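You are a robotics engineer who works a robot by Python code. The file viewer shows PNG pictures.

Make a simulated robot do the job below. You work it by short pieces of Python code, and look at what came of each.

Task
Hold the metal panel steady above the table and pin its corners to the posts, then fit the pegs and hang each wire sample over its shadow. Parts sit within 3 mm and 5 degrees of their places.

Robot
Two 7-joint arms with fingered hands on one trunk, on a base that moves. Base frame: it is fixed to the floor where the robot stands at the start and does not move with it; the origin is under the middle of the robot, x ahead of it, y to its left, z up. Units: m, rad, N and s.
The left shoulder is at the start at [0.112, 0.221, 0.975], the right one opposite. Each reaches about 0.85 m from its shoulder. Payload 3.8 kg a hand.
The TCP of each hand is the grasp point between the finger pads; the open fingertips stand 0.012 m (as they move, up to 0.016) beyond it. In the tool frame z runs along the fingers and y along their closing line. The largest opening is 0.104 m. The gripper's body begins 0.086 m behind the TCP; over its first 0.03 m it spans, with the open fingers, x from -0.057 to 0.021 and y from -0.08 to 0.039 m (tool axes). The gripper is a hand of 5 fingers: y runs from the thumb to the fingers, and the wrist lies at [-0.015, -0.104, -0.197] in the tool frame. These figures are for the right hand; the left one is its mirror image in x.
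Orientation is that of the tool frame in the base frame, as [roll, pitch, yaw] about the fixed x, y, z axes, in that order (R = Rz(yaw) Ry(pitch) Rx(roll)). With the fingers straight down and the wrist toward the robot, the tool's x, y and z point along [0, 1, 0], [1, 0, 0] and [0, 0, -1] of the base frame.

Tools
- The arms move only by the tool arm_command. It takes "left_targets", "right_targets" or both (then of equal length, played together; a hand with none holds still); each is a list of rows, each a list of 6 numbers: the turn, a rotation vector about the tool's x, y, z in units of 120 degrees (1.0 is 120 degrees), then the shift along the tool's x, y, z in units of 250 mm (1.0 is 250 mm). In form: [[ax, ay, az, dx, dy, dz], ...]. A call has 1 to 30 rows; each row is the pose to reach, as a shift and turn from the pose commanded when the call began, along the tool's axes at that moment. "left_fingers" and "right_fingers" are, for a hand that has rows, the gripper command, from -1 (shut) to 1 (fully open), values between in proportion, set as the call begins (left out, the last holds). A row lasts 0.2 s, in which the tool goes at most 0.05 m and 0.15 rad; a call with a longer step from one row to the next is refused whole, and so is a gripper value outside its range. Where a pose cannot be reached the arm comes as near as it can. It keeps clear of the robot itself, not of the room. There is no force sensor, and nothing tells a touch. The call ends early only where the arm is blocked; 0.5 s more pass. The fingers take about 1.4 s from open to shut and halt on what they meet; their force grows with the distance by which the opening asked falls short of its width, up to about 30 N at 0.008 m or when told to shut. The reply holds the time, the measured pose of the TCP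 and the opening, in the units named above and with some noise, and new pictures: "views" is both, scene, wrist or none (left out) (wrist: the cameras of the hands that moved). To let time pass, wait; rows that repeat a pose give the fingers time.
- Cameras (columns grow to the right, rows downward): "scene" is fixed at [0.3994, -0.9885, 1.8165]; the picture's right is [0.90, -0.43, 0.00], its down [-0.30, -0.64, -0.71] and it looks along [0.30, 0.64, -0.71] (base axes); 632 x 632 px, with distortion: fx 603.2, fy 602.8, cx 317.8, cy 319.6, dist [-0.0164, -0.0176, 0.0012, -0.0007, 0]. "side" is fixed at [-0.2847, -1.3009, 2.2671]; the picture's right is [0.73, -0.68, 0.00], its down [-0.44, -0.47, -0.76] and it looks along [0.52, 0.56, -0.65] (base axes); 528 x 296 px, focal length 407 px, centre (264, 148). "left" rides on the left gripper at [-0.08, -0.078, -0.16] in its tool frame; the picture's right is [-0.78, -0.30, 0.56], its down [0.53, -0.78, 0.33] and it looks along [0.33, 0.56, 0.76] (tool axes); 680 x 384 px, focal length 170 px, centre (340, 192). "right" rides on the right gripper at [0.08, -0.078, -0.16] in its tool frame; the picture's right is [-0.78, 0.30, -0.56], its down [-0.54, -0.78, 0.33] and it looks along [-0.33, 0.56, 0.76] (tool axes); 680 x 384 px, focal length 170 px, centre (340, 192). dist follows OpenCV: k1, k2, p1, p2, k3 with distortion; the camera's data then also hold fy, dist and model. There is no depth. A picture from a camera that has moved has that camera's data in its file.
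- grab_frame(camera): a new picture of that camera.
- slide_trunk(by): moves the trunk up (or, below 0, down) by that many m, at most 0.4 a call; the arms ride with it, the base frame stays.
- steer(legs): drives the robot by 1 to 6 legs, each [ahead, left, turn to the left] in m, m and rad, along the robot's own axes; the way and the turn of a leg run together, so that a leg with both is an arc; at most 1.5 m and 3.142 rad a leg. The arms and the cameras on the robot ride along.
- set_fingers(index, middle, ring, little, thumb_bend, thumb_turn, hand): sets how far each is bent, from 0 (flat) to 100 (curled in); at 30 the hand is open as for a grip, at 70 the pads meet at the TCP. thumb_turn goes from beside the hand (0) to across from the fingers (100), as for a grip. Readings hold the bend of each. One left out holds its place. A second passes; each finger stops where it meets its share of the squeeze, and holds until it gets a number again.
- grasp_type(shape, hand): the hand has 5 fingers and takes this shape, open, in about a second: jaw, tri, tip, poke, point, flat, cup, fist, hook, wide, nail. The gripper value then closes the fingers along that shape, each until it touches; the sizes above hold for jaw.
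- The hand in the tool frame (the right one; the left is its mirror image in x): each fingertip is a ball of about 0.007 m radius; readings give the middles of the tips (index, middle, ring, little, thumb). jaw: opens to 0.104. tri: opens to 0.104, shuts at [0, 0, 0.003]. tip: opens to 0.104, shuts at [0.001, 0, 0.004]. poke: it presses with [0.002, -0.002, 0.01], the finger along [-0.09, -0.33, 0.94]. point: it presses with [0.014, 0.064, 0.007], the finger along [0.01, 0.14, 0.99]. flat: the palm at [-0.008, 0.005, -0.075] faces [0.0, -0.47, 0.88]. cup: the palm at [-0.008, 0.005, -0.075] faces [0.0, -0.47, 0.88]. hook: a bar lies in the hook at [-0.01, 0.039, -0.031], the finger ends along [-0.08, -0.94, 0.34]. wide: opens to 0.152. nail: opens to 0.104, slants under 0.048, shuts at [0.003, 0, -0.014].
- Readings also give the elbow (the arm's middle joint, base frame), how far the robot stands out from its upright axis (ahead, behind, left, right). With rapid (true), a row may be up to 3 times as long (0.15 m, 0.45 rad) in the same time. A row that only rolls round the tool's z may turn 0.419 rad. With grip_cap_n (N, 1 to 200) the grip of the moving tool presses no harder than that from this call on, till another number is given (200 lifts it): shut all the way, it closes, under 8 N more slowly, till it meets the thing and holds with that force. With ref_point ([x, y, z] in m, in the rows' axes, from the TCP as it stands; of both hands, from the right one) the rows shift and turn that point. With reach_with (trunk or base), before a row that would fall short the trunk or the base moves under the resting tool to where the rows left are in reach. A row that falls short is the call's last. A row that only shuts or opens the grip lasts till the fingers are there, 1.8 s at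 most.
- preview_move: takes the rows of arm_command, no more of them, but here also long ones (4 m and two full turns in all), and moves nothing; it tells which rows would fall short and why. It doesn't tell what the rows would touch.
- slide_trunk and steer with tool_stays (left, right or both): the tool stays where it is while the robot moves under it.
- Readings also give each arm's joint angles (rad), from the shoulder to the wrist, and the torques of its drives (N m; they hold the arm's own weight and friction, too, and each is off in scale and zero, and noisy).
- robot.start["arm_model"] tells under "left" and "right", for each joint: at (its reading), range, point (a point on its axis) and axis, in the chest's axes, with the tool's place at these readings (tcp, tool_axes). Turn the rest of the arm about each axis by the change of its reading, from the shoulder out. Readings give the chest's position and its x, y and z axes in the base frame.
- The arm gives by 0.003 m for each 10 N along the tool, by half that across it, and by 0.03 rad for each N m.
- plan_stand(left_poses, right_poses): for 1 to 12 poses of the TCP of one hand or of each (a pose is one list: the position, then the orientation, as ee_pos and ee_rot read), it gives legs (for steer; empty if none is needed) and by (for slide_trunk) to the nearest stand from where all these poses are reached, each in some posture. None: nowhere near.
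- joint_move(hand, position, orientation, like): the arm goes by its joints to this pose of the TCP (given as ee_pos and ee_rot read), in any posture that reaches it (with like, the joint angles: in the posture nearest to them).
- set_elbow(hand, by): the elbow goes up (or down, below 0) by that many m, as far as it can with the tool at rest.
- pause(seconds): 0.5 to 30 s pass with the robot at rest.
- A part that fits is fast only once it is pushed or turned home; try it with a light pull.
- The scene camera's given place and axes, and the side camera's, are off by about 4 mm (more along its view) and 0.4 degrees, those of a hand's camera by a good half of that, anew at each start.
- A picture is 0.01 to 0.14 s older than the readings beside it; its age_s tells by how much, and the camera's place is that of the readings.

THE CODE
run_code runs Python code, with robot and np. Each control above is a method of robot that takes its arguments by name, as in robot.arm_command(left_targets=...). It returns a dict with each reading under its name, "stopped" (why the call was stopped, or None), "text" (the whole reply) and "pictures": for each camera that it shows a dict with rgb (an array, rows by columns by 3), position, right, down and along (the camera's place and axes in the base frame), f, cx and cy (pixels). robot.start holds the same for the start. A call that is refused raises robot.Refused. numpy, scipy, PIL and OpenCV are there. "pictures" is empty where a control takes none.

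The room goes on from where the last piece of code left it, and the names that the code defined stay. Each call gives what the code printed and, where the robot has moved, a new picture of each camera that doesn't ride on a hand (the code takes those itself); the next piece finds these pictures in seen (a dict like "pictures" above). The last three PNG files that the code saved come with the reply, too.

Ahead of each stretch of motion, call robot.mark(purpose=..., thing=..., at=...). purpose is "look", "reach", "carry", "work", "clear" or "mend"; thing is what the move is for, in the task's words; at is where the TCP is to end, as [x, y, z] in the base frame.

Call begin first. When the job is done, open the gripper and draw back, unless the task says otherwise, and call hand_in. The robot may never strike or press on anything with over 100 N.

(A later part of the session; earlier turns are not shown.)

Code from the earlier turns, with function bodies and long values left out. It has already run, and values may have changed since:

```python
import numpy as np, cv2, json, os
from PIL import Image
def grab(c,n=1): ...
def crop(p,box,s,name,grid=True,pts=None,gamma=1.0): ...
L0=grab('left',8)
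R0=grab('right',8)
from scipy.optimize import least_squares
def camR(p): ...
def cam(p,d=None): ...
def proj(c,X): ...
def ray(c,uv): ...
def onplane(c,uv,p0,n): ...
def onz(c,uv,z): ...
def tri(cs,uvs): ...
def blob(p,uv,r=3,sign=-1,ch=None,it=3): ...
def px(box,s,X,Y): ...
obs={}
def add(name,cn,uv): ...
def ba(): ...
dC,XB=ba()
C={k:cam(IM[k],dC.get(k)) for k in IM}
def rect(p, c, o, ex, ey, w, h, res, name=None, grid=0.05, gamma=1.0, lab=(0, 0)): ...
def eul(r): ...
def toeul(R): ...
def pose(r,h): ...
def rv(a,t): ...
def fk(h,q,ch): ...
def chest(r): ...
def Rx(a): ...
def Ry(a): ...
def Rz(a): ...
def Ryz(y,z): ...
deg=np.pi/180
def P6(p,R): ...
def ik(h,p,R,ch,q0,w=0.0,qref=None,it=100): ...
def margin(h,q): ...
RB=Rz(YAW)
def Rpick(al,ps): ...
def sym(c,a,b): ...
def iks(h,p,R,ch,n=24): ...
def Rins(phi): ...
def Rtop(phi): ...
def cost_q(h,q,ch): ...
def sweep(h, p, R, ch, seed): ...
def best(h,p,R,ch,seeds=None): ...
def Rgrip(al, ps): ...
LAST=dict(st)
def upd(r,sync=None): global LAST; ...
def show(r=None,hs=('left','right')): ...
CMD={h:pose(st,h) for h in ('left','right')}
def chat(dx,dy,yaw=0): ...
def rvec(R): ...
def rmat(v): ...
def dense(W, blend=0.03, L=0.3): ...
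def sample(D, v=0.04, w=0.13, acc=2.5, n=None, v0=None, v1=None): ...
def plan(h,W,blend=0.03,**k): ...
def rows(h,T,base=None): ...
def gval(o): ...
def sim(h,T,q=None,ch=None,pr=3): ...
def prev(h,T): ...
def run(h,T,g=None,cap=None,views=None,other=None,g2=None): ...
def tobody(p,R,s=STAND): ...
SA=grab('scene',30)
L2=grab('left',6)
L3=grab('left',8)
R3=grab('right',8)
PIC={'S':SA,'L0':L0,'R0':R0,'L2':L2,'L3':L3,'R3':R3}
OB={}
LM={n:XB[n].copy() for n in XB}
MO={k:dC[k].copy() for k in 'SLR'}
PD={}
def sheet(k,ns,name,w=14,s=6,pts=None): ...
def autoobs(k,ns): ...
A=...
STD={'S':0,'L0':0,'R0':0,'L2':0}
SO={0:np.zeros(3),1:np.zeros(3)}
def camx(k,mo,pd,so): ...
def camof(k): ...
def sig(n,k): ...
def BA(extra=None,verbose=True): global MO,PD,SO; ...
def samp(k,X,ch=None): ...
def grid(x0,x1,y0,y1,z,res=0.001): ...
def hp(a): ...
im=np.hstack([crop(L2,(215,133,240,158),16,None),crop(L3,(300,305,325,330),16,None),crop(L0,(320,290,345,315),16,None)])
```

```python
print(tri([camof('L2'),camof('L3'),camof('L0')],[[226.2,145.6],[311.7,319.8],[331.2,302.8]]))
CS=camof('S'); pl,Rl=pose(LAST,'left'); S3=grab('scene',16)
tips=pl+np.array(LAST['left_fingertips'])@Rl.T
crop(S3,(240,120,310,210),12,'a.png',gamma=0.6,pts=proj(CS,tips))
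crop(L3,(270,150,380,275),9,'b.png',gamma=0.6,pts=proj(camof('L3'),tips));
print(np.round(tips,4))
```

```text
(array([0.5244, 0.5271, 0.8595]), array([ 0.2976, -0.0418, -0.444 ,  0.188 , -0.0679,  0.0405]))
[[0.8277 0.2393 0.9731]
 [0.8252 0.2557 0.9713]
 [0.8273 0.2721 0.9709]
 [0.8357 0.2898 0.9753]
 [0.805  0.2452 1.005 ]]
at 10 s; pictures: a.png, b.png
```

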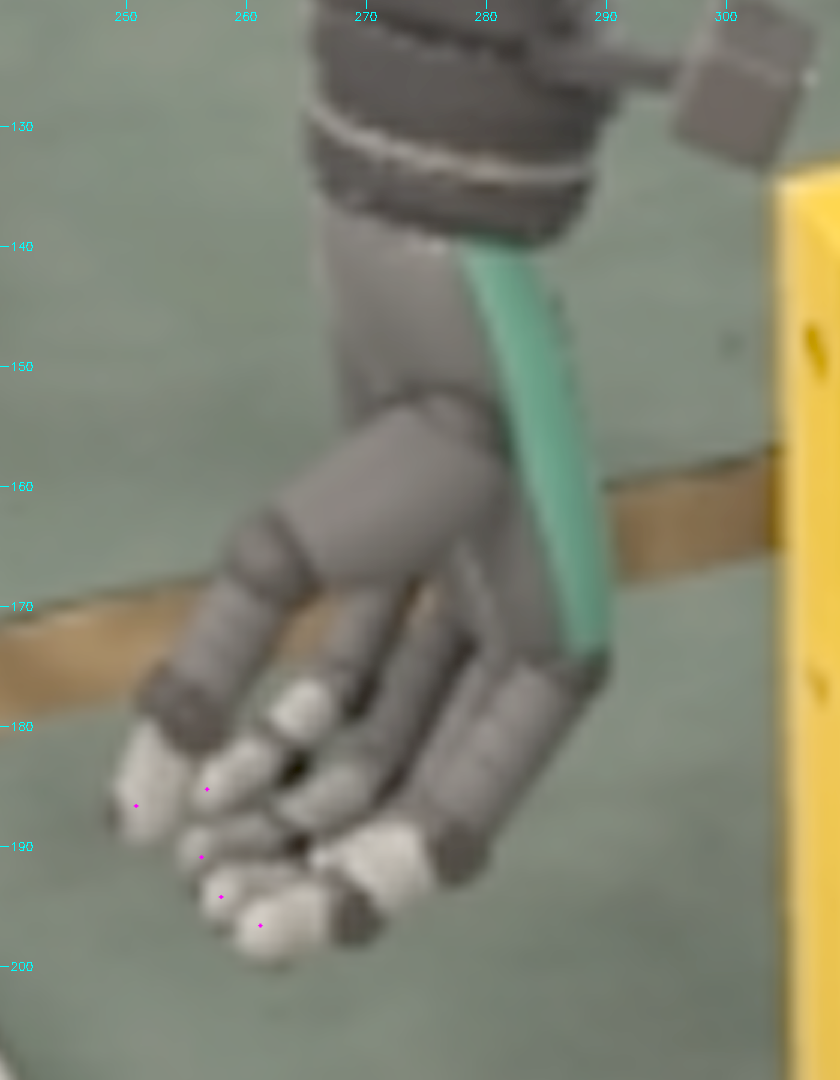

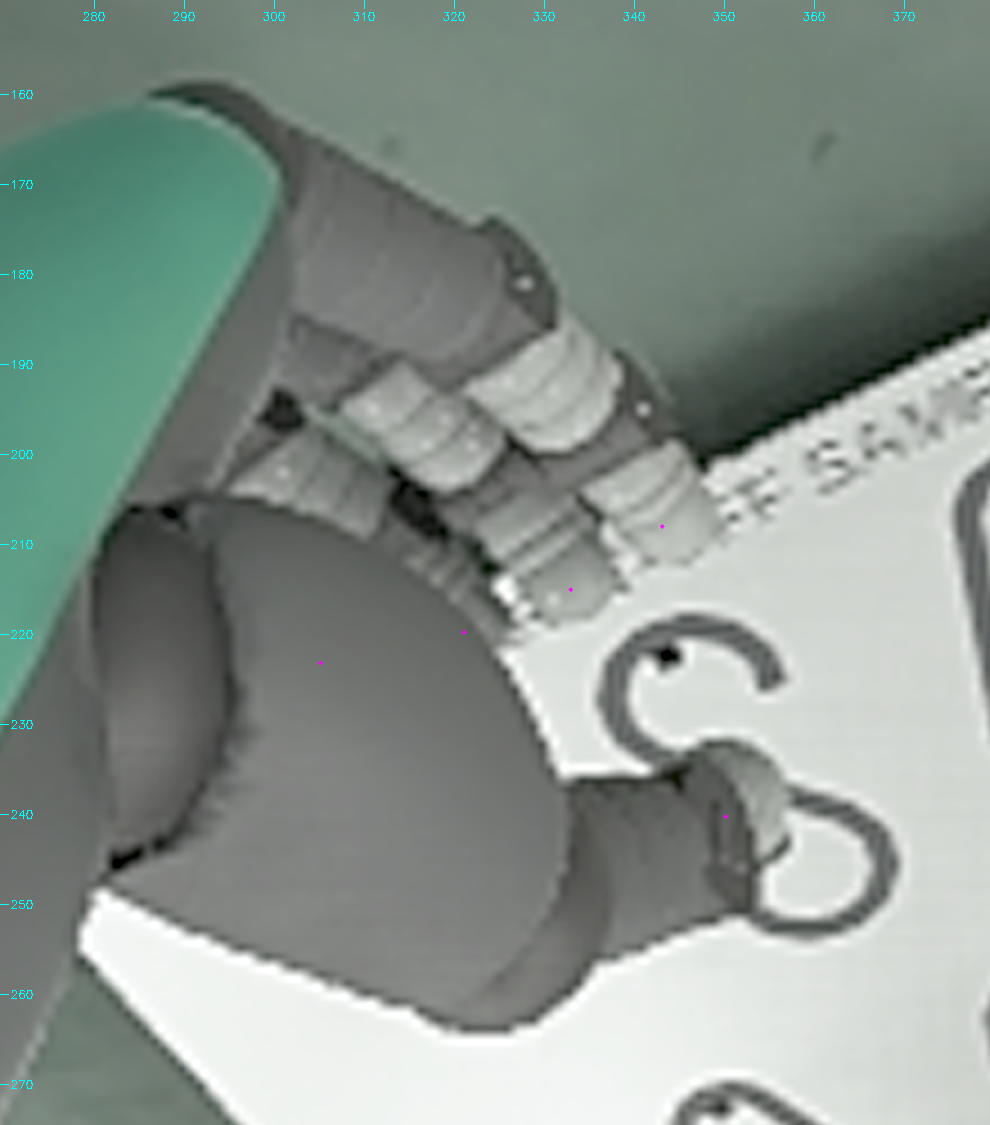

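```python
for n,a,b in [('PIP',(277.7,190.7),(327.8,181)),('DIP',(268.9,196),(341,195))]:
    X,e=tri([CS,camof('L3')],[a,b]); print(n,(X-pl)@Rl,e)
for n,a,x in [('MCP',(287.5,175.5),-0.008),('tMCP',(261.5,166),-0.008),('tIP',(254.5,178.5),-0.003),('tbase',(277,156),-0.008),('cam',(301,127),-0.08)]:
    print(n,(onplane(CS,a,pl+Rl@[x,0,0],Rl[:,0])-pl)@Rl)
rect(S3,CS,pl+Rl@[-0.006,-0.07,-0.12],Rl[:,1],Rl[:,2],0.14,0.15,0.00015,'a.png',grid=0.01,gamma=0.6,lab=(-0.07,-0.12));
```

```text
PIP [-0.0175  0.0351 -0.0345] [-0.5434 -0.1914  0.0065 -0.2464]
DIP [-0.0154  0.0274 -0.0101] [-0.3641 -0.166   0.013  -0.1862]
MCP [-0.008   0.0359 -0.0802]
tMCP [-0.008 -0.041 -0.051]
tIP [-0.003  -0.0292 -0.0177]
tbase [-0.008  -0.0261 -0.0949]
cam [-0.08   -0.0788 -0.1718]
at 10 s; pictures: a.png
```

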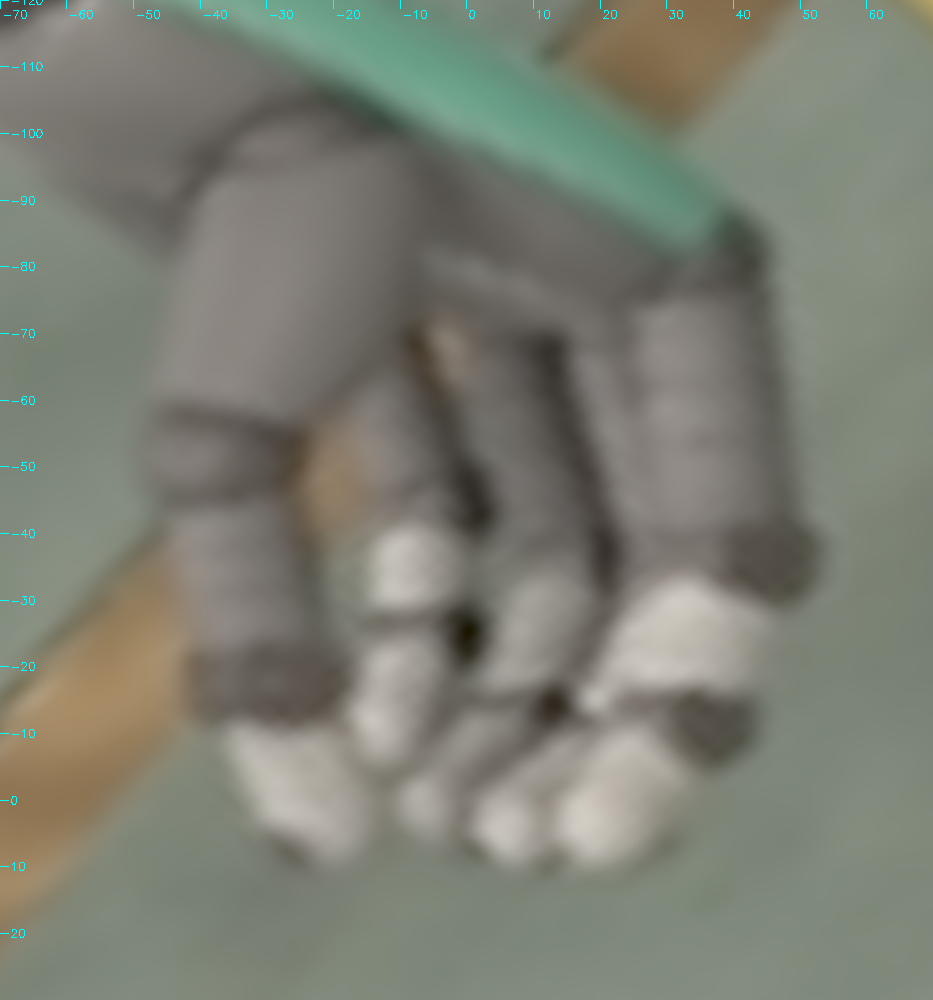

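```python
ZT=0.860
edge=(LM['cTL']+LM['cTR'])/2
yawP=-np.arctan2(*(LM['pTL']+LM['pBL']-LM['pTR']-LM['pBR'])[:2]); RP0=Rz(yawP); print(edge,yawP)
def Rgrip(al,ps,B=None): return (RB if B is None else B)@Ry(-al)@Rz(ps)@Ryz([0,0,-1],[-1,0,0])
Rk=Rgrip(36*deg,10*deg,RP0); ft=np.array(LAST['left_fingertips'])
def pickpose(s,zt):
    tw=ft@Rk.T; c=tw[:3].mean(0); yc=(tw[0]+tw[1]+2*tw[4])/4
    loc=RP0.T@c; ly=(RP0.T@yc)[1]
    p=edge+RP0@[-s-loc[0],-ly,0]; p[2]=zt-tw[:3,2].min(); return p
p1=pickpose(-0.018,0.878); print(p1,p1+ft@Rk.T)
T=plan('left',[(p1,Rk)],v=0.03); sim('left',T,pr=4)
robot.mark(purpose='reach',thing='metal panel',at=[float(x) for x in pickpose(0.022,0.872)])
run('left',T); show(hs=['left'])
L4=grab('left',8); L4['st']=LAST; S4=grab('scene',8)
pl,Rl=pose(LAST,'left'); tips=pl+np.array(LAST['left_fingertips'])@Rl.T; print(tips)
crop(L4,(200,90,600,384),3.5,'a.png',gamma=0.55,pts=proj(cam(L4,MO['L']),np.array([LM[n] for n in LM]))); crop(S4,(200,150,330,300),7,'b.png',gamma=0.7,pts=proj(CS,tips));
```

```text
[0.7932 0.2364 0.888 ] -0.04219300072199237
[0.8033 0.2357 0.8972] [[0.8123 0.2289 0.8802]
 [0.8101 0.2453 0.8784]
 [0.8123 0.2618 0.878 ]
 [0.821  0.2792 0.8824]
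 [0.7893 0.2352 0.9118]]
3 [0.807 0.238 0.919] [ 1.1   1.04 -1.31  1.28  1.66 -1.5   0.66] m 0.51 dq 0.05 e 0.0000 elbow [0.63 0.44 1.2 ]
5 [0.803 0.236 0.897] [ 1.07  1.03 -1.32  1.26  1.65 -1.46  0.65] m 0.55 dq 0.01 e 0.0000 elbow [0.63 0.44 1.19]
left [0.8068 0.2365 0.8966] [-2.184  0.105  1.677] open 0.0239  dev mm [ 3.5  0.8 -0.6] mrad [-4.  7.  6.]
   q [1.049, 1.021, -1.295, 1.253, 1.644, -1.466, 0.646] tau [12.31, 5.31, 6.58, 2.04, 0.29, 0.02, 0.07] bend [61.0, 61.0, 61.0, 61.0, 61.0, 100.0]
t 11.8 base [0.2955, 0.084, -0.395] chest [0.2766, 0.0911, 1.2786] [0.9243, -0.3803, -0.0325]
[[0.8157 0.2298 0.8796]
 [0.8134 0.2461 0.8777]
 [0.8155 0.2626 0.8772]
 [0.8242 0.2801 0.8815]
 [0.793  0.236  0.9113]]
at 12 s; pictures: scene, side, a.png, b.png
```

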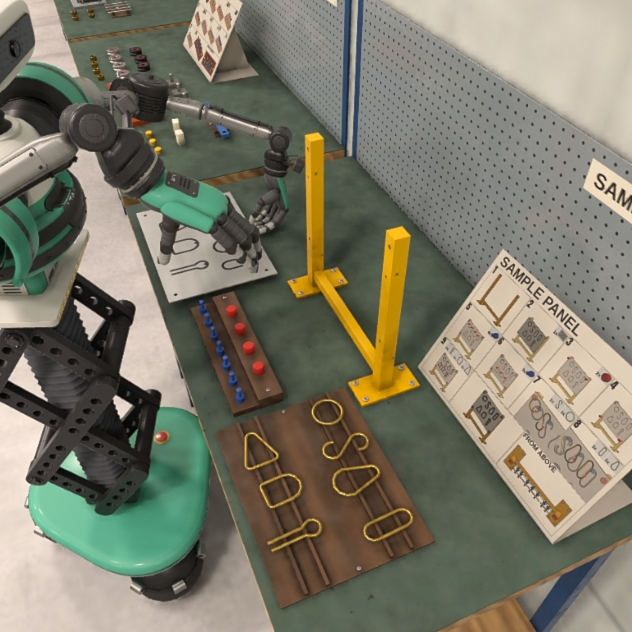

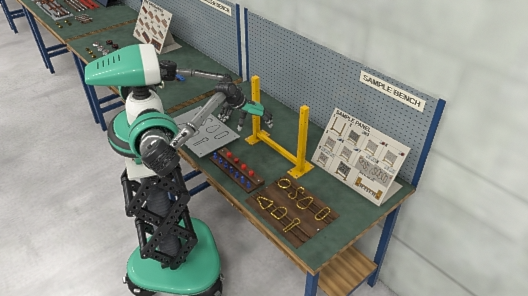

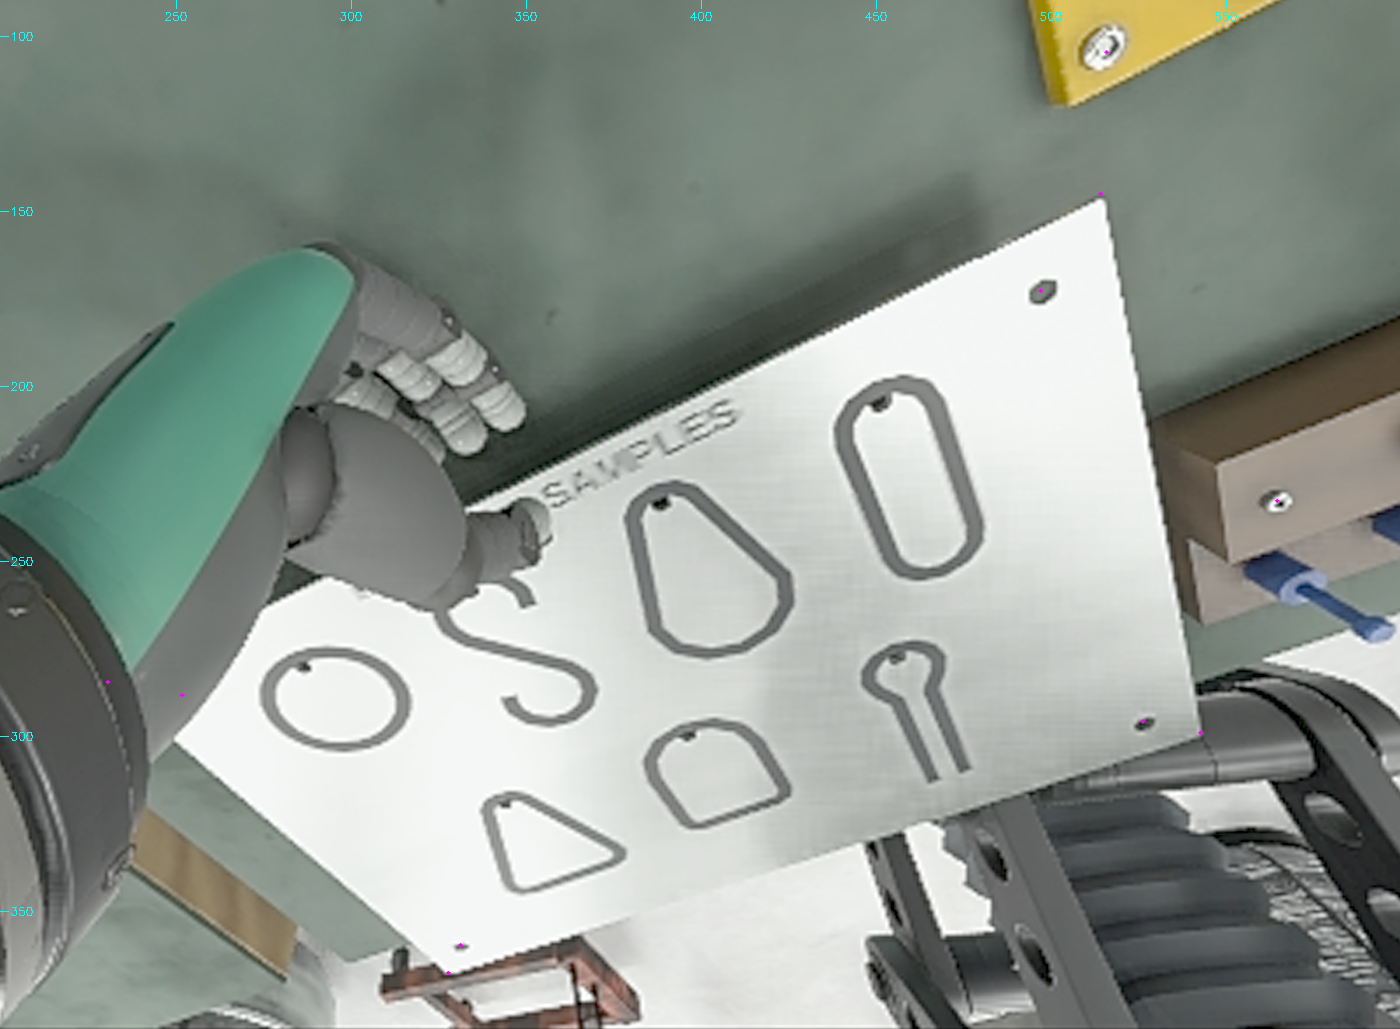

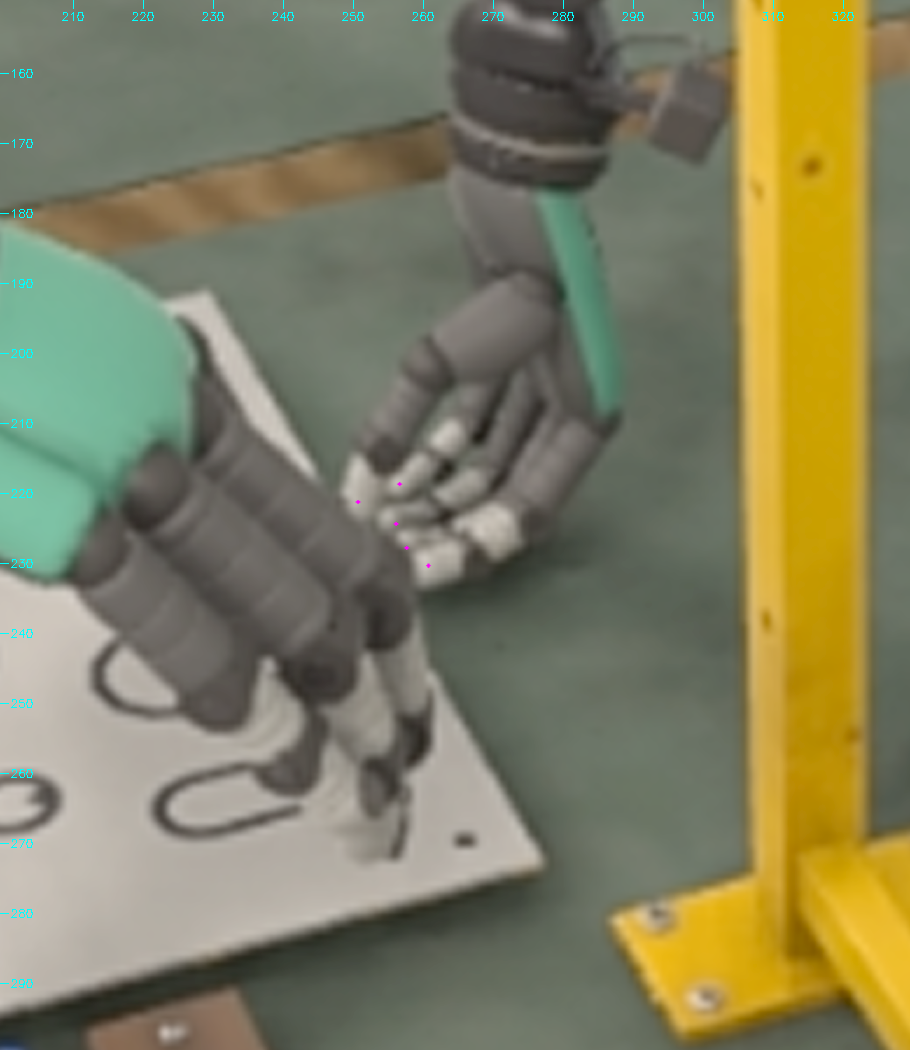

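```python
crop(L4,(325,150,505,260),8,'a.png',gamma=0.35); crop(SA,(160,262,290,312),11,'b.png',gamma=0.35);
```

```text
at 12 s; pictures: a.png, b.png
```

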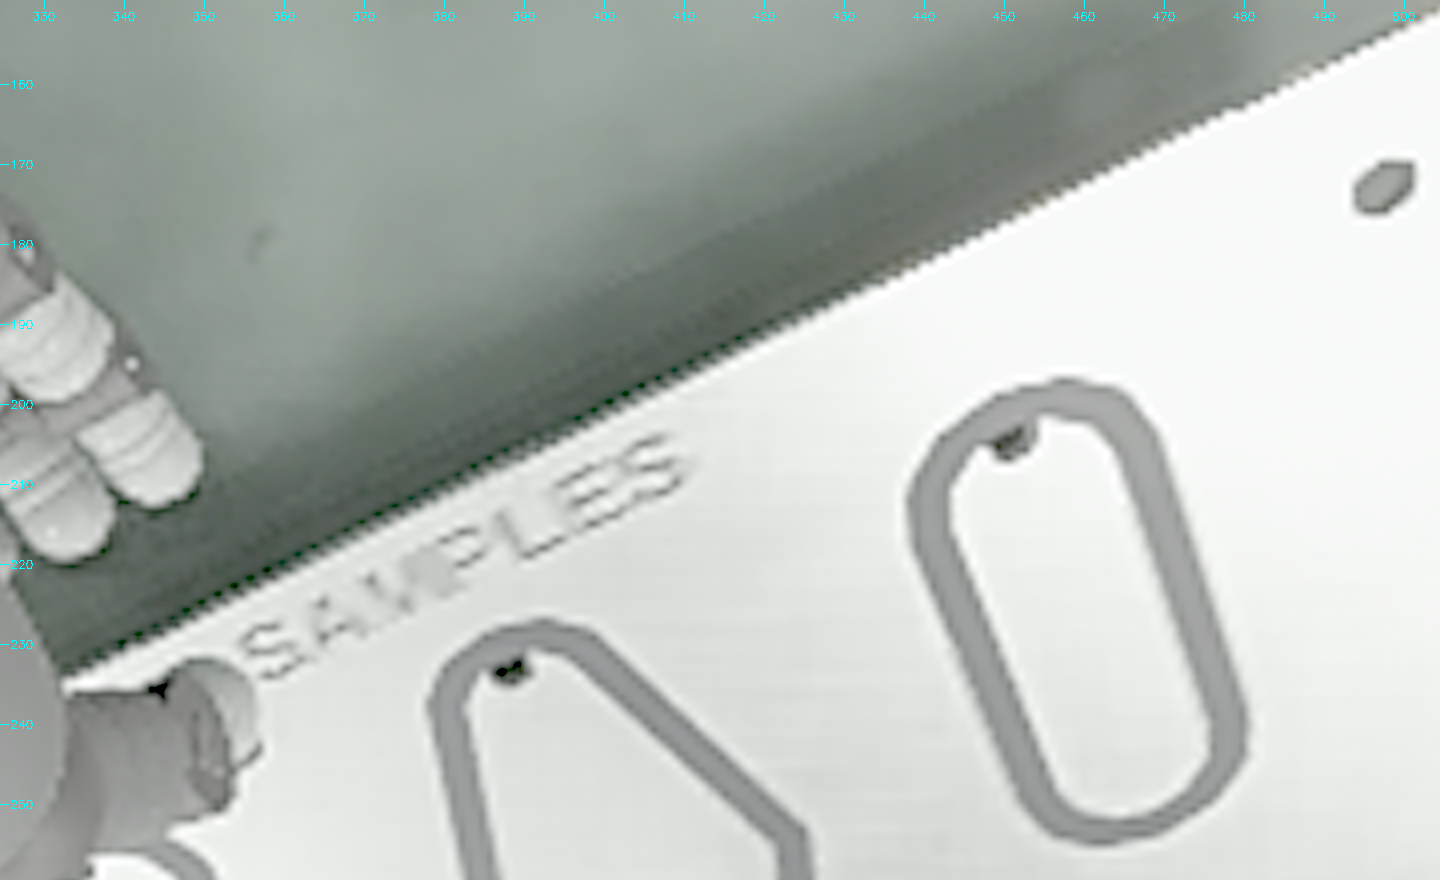

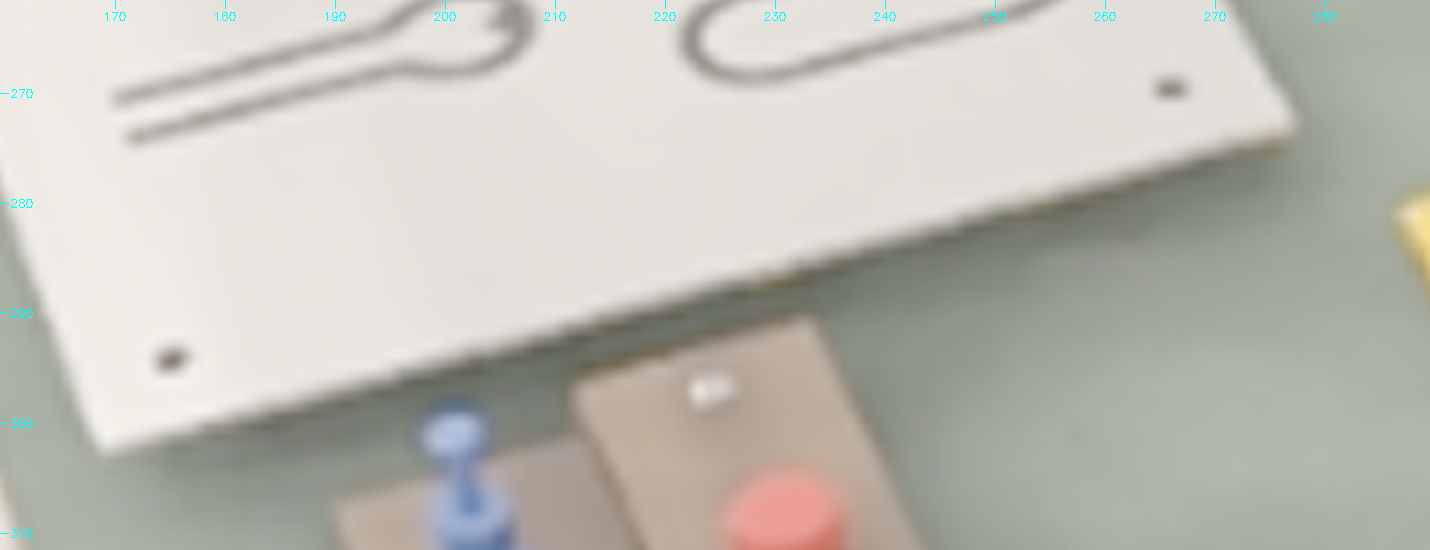

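```python
def rebase(h): CMD[h]=pose(LAST,h)
rebase('left')
p2=pickpose(-0.010,0.872); p3=pickpose(0.022,0.872)
T=plan('left',[(p2,Rk),(p3,Rk)],blend=0.004,v=0.008,acc=1.5); print(len(T))
run('left',T); show(hs=['left'])
L5=grab('left',6); L5['st']=LAST; S5=grab('scene',6)
pl,Rl=pose(LAST,'left'); tips=pl+np.array(LAST['left_fingertips'])@Rl.T; print(tips)
crop(L5,(200,90,600,384),3.5,'a.png',gamma=0.7,pts=proj(cam(L5,MO['L']),np.array([LM[n] for n in LM]))); crop(S5,(200,150,330,300),7,'b.png',gamma=0.7,pts=proj(CS,np.r_[tips,[LM['pTR'],LM['cTR'],LM['cTL']]]));
```

```text
8
left [0.7625 0.238  0.8925] [-2.201  0.102  1.664] open 0.0229  dev mm [-0.8  0.7  1.3] mrad [ 1. -9. -5.]
   q [0.979, 1.148, -1.297, 1.497, 1.63, -1.391, 0.749] tau [9.4, 5.47, 6.19, 1.65, 0.49, -0.25, 0.0] bend [61.0, 61.0, 61.0, 61.0, 61.0, 100.0]
t 13.7 base [0.2955, 0.0839, -0.395] chest [0.2764, 0.0909, 1.2786] [0.9243, -0.3804, -0.0323]
[[0.7717 0.2313 0.8756]
 [0.7694 0.2496 0.8733]
 [0.7719 0.2641 0.8734]
 [0.7806 0.2815 0.8779]
 [0.7484 0.2376 0.907 ]]
at 14 s; pictures: scene, side, a.png, b.png
```

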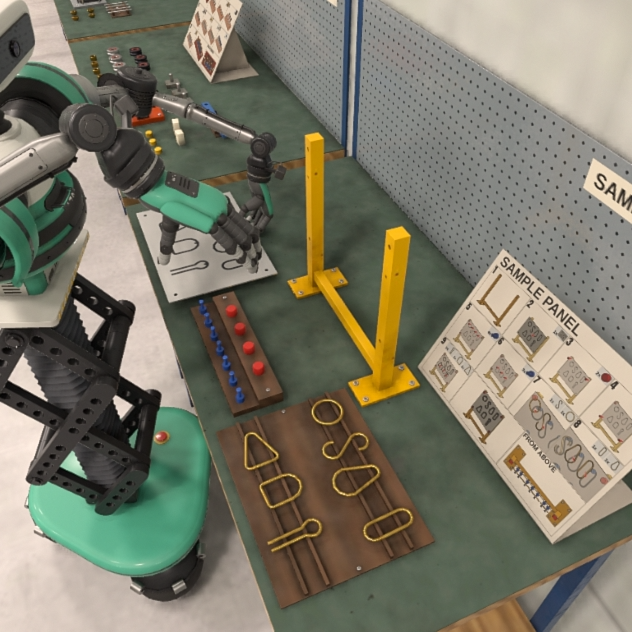

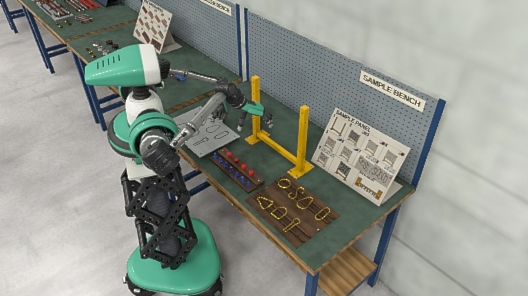

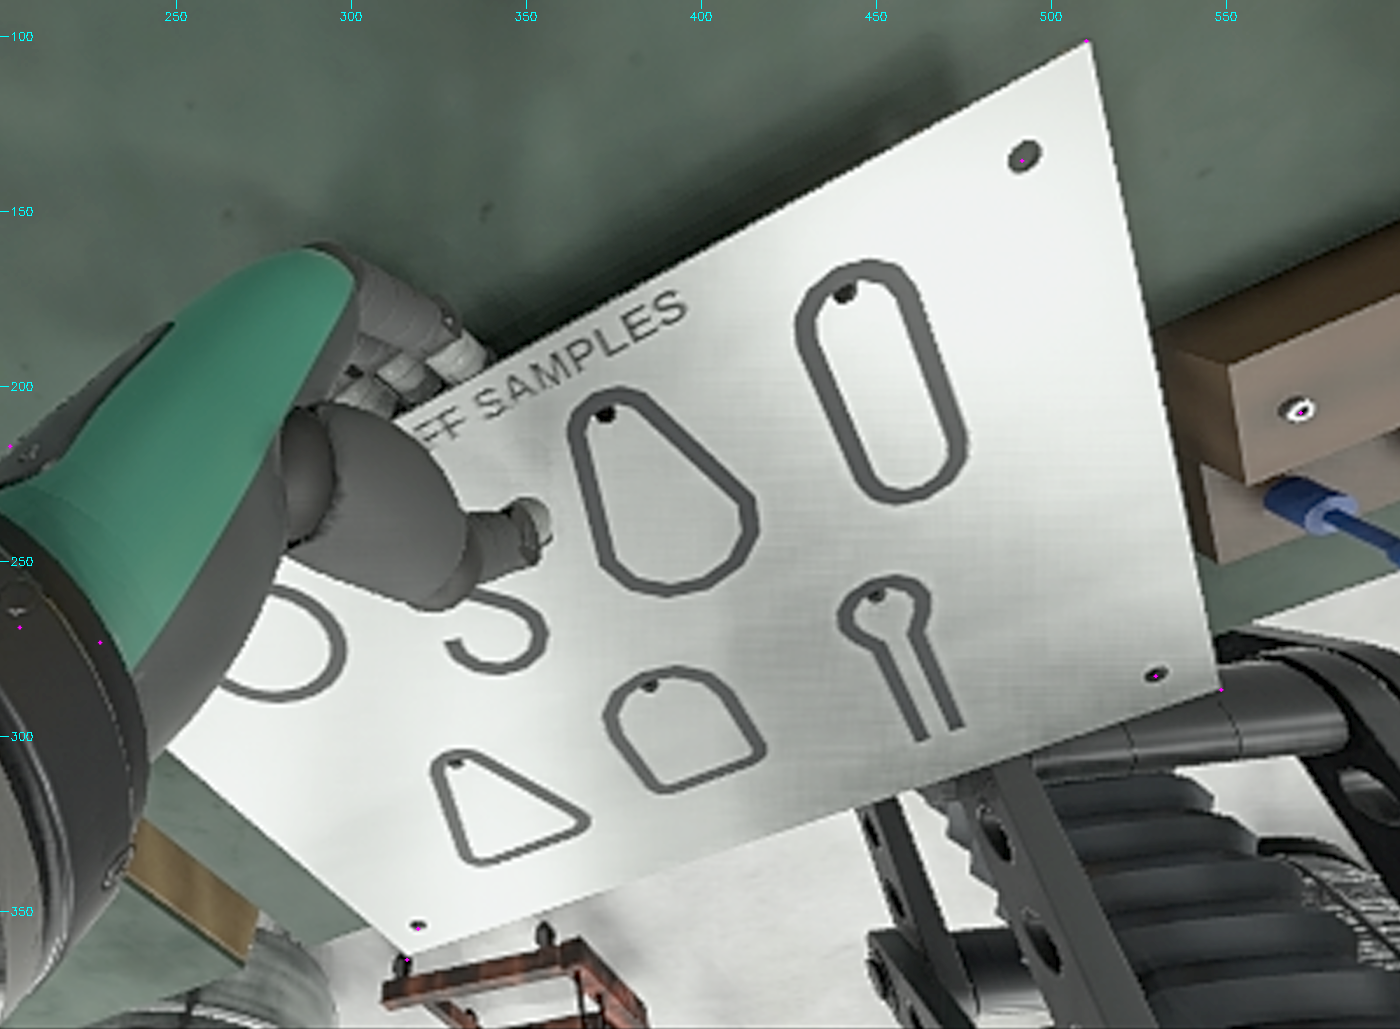

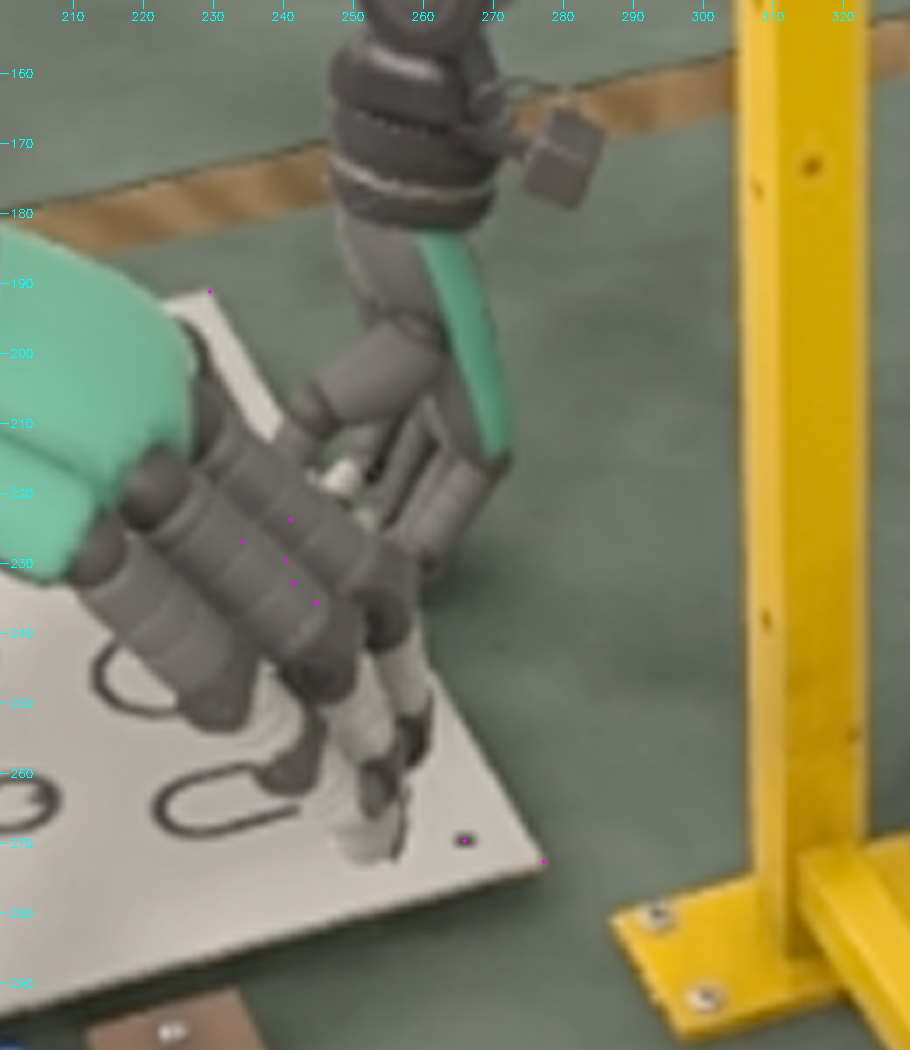

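```python
tau0=np.array(LAST['left_joint torques'])
run('left',[CMD['left']],g=-1); show(hs=['left']); print(LAST['left_fingertips'])
if 0.0<=LAST['left_opening']<0.02:
    E0=(LM['cBL']+LM['cBR'])/2; Sx=E0+RP0@[0.05,0,-0.003]
    def arc(th,al): 
        d=RP0.T@(p3-Sx); return Sx+RP0@Ry(-th)@d,Rgrip(al,10*deg,RP0)
    W=[arc(t*deg,36*deg) for t in (7,14,21,28)]
    robot.mark(purpose='carry',thing='metal panel',at=[0.838,-0.171,1.21])
    T=plan('left',W,blend=0.02,v=0.015); sim('left',T,pr=4); run('left',T); show(hs=['left']); print(LAST['left_fingertips'])
L6=grab('left',6); L6['st']=LAST; S6=grab('scene',8); R6=grab('right',6)
crop(L6,(200,60,600,384),3,'a.png',gamma=0.7); crop(S6,(120,130,330,320),5.5,'b.png',gamma=0.6); crop(R6,(0,60,160,290),4,'c.png',gamma=0.6);
```

```text
left [0.7618 0.2372 0.8906] [-2.182  0.109  1.668] open 0.0035  dev mm [-1.5 -0.1 -0.6] mrad [-8.  9. -3.]
   q [0.977, 1.138, -1.295, 1.477, 1.646, -1.401, 0.733] tau [13.0, 5.96, 8.12, 1.22, -0.25, 0.39, 0.07] bend [68.0, 70.0, 70.0, 63.0, 71.0, 100.0]
t 16.2 base [0.2955, 0.084, -0.395] chest [0.2764, 0.0911, 1.2786] [0.9243, -0.3803, -0.0323]
[[-0.0051, 0.0118, 0.0018], [0.0138, 0.0073, 0.0044], [0.0282, 0.0078, 0.0003], [0.0422, 0.0184, -0.013], [-0.0001, -0.0043, 0.0019]]
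3 [0.758 0.238 0.928] [ 1.02  1.2  -1.27  1.57  1.66 -1.46  0.79] m 0.55 dq 0.04 e 0.0000 elbow [0.6  0.48 1.21]
7 [0.74  0.238 0.973] [ 1.06  1.29 -1.24  1.71  1.7  -1.52  0.85] m 0.49 dq 0.03 e 0.0000 elbow [0.59 0.5  1.23]
8 [0.739 0.238 0.976] [ 1.06  1.29 -1.24  1.72  1.7  -1.52  0.86] m 0.48 dq 0.01 e 0.0000 elbow [0.59 0.5  1.23]
left [0.7372 0.2391 0.9752] [-2.205  0.107  1.66 ] open 0.0022  dev mm [-2.   0.7 -0.5] mrad [ -4. -13.  -9.]
   q [1.077, 1.302, -1.257, 1.737, 1.7, -1.504, 0.857] tau [10.86, 5.76, 8.64, 1.25, 0.63, -0.16, 0.17] bend [70.0, 69.0, 70.0, 68.0, 73.0, 100.0]
t 18.5 base [0.2955, 0.0839, -0.395] chest [0.2762, 0.0931, 1.2799] [0.9243, -0.3804, -0.0315]
[[-0.0051, 0.0098, 0.0016], [0.0155, 0.0078, 0.0052], [0.0282, 0.0078, 0.0003], [0.042, 0.0134, -0.0128], [0.0002, -0.0032, 0.0011]]
at 18 s; pictures: scene, side, a.png, b.png, c.png
```

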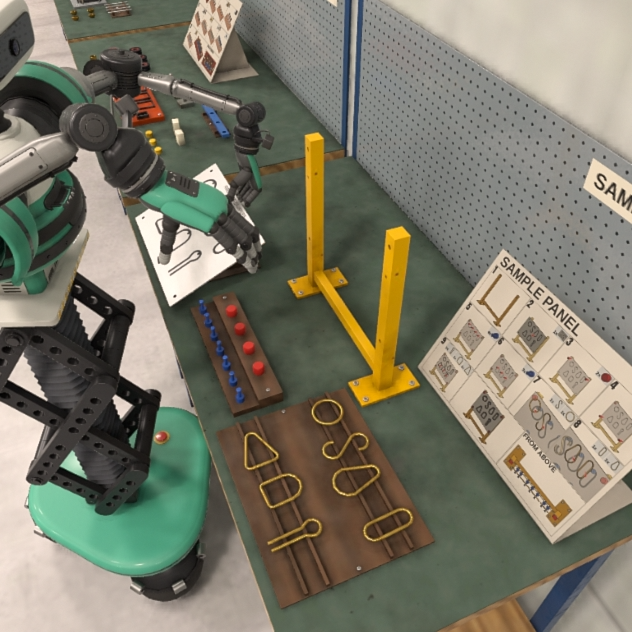

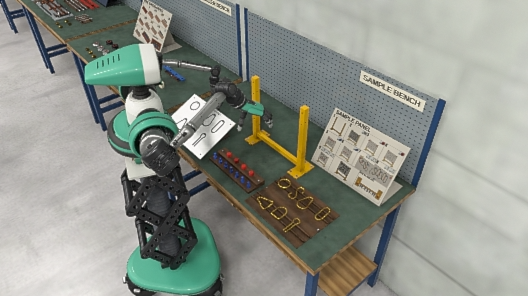

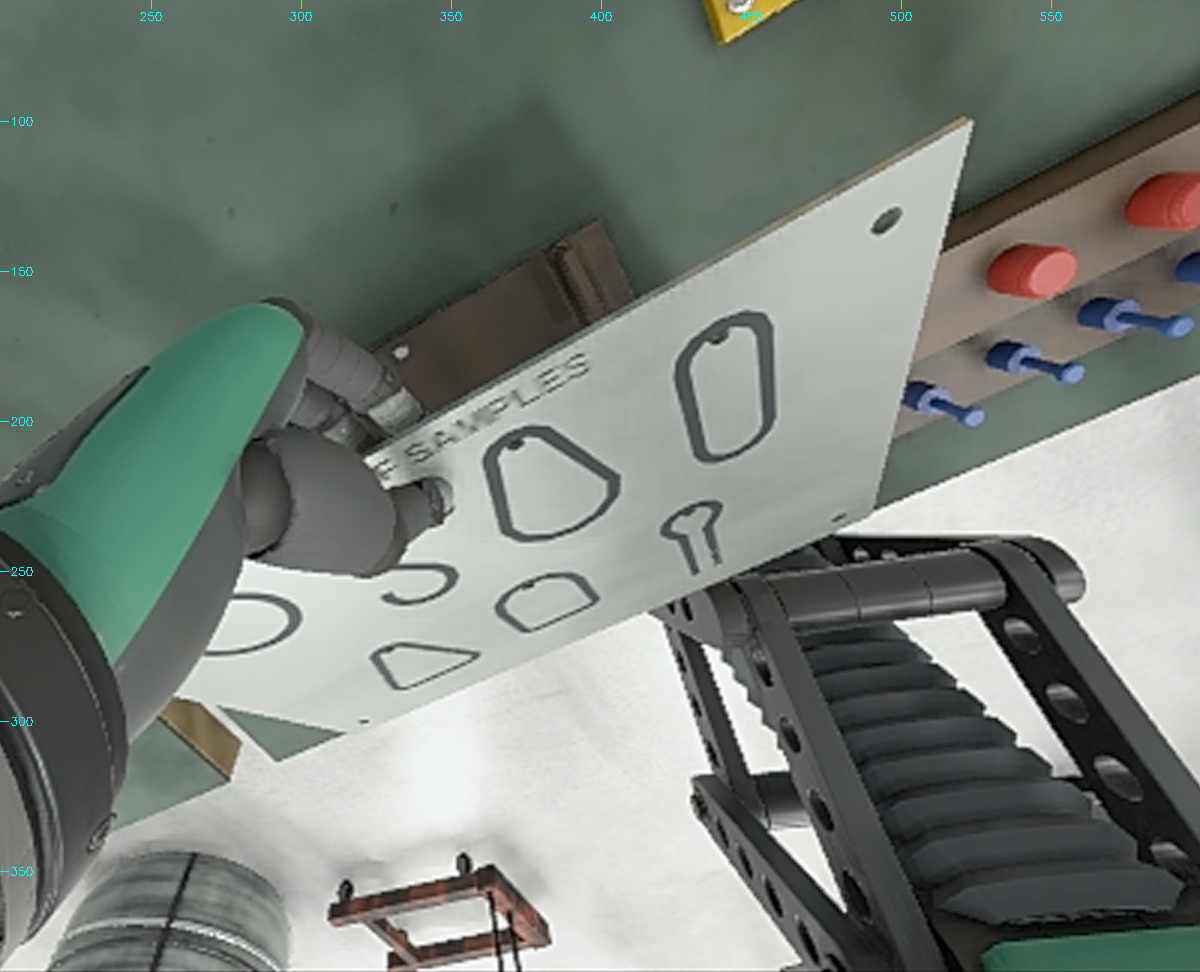

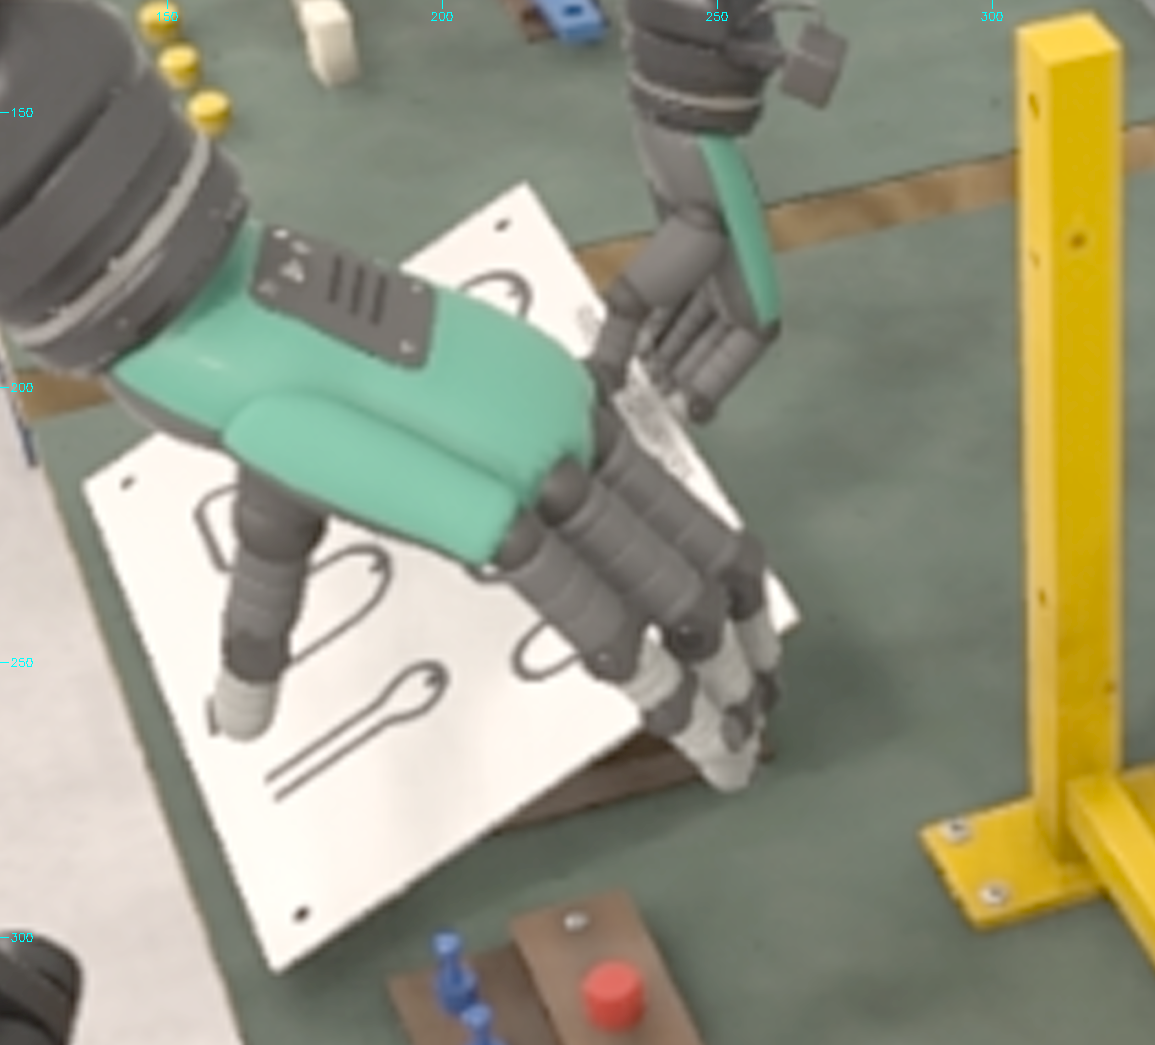

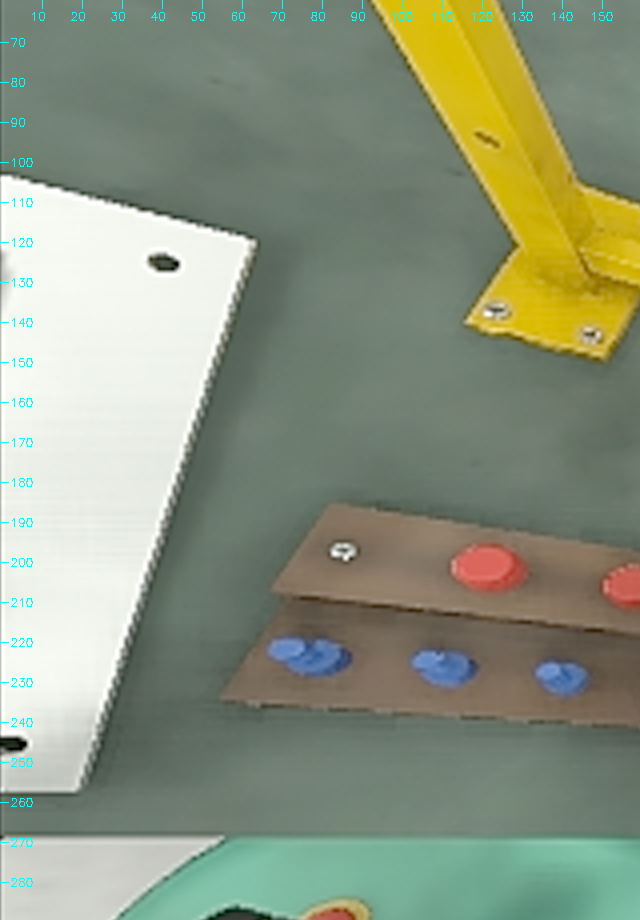

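```python
PIC['L4']=L4; PIC['L5']=L5
for k,ns in {'L4':['pTR','pBR','pBL','fL1','rk1'],'L5':['pTR','pBR','pBL','rk1']}.items(): autoobs(k,ns)
s=BA()
def frame_from(TL,TR,BL,BR):
    o=(TL+TR+BL+BR)/4; u=TR+BR-TL-BL; u/=np.linalg.norm(u); v=TL+TR-BL-BR; v-=u*(u@v); v/=np.linalg.norm(v); return o,np.array([u,v,np.cross(u,v)]).T
PO,PR=frame_from(*[LM[n] for n in ('pTL','pTR','pBL','pBR')]); print(PO,PR)
for n in ('pTL','pTR','pBL','pBR','cTL','cTR','cBL','cBR'): print(n,(LM[n]-PO)@PR)
def prect(p,c,O,R,name=None,res=0.0003,box=(-0.2,0.14,0.4,0.28),**k):
    return rect(p,c,O+R@[box[0],box[1],0],R[:,0],-R[:,1],box[2],box[3],res,name,grid=k.pop('grid',0.02),lab=(box[0],-box[1]),**k)
prect(L5,camof('L5'),PO,PR,'a.png'); prect(L4,camof('L4'),PO,PR,'b.png'); prect(L0,camof('L0'),PO,PR,'c.png');
```

```text
rms 0.7465578140585095 303
{'S': array([ 2.3, -1.7,  2.4,  0.9, -3. ,  4.7]), 'L': array([ 3.2, -0.8, -0. ,  0.3, -0.2,  0.3]), 'R': array([-0.2, -1.5,  4.2,  1.2,  0.2, -0.4]), 'D': array([-0., -0.,  0., -0., -0.,  0.])}
stand [-0.4  0.5 -0.6]
L0 [-0.8  0.5  0.8  0.   0.1 -0.1]
L2 [ 0.4  0.8 -0.4  0.2 -0.  -1. ]
L3 [ 1.4 -1.3  0.1 -0.3 -0.2  0.6]
L4 [ 1.  -0.3  0.5  0.1 -0.4  0.3]
L5 [-1.6  0.  -1.1 -0.   0.6 -0. ]
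R0 [-0.6 -1.   0.2 -0.3 -0.  -0.2]
R3 [0.6 0.7 0.2 0.6 0.  0.1]
  outlier hTL S [1.6 0.5]
  outlier fL2 R0 [-0.9  0.5]
  outlier fL3 L0 [1.  0.8]
  outlier fR2 R0 [-0.3 -1. ]
  outlier fL4 R3 [-0.1  1.4]
[0.6625 0.2415 0.8883] [[-0.0423  0.9991 -0.0001]
 [-0.9991 -0.0423  0.0003]
 [ 0.0003  0.0001  1.    ]]
pTL [-0.1701  0.11    0.    ]
pTR [ 0.1701  0.11   -0.    ]
pBL [-0.17 -0.11 -0.  ]
pBR [ 0.17 -0.11  0.  ]
cTL [-0.191   0.1309 -0.    ]
cTR [ 0.1905  0.131  -0.0003]
cBL [-0.1905 -0.1304  0.    ]
cBR [ 0.1905 -0.1302 -0.    ]
at 18 s; pictures: a.png, b.png, c.png
```

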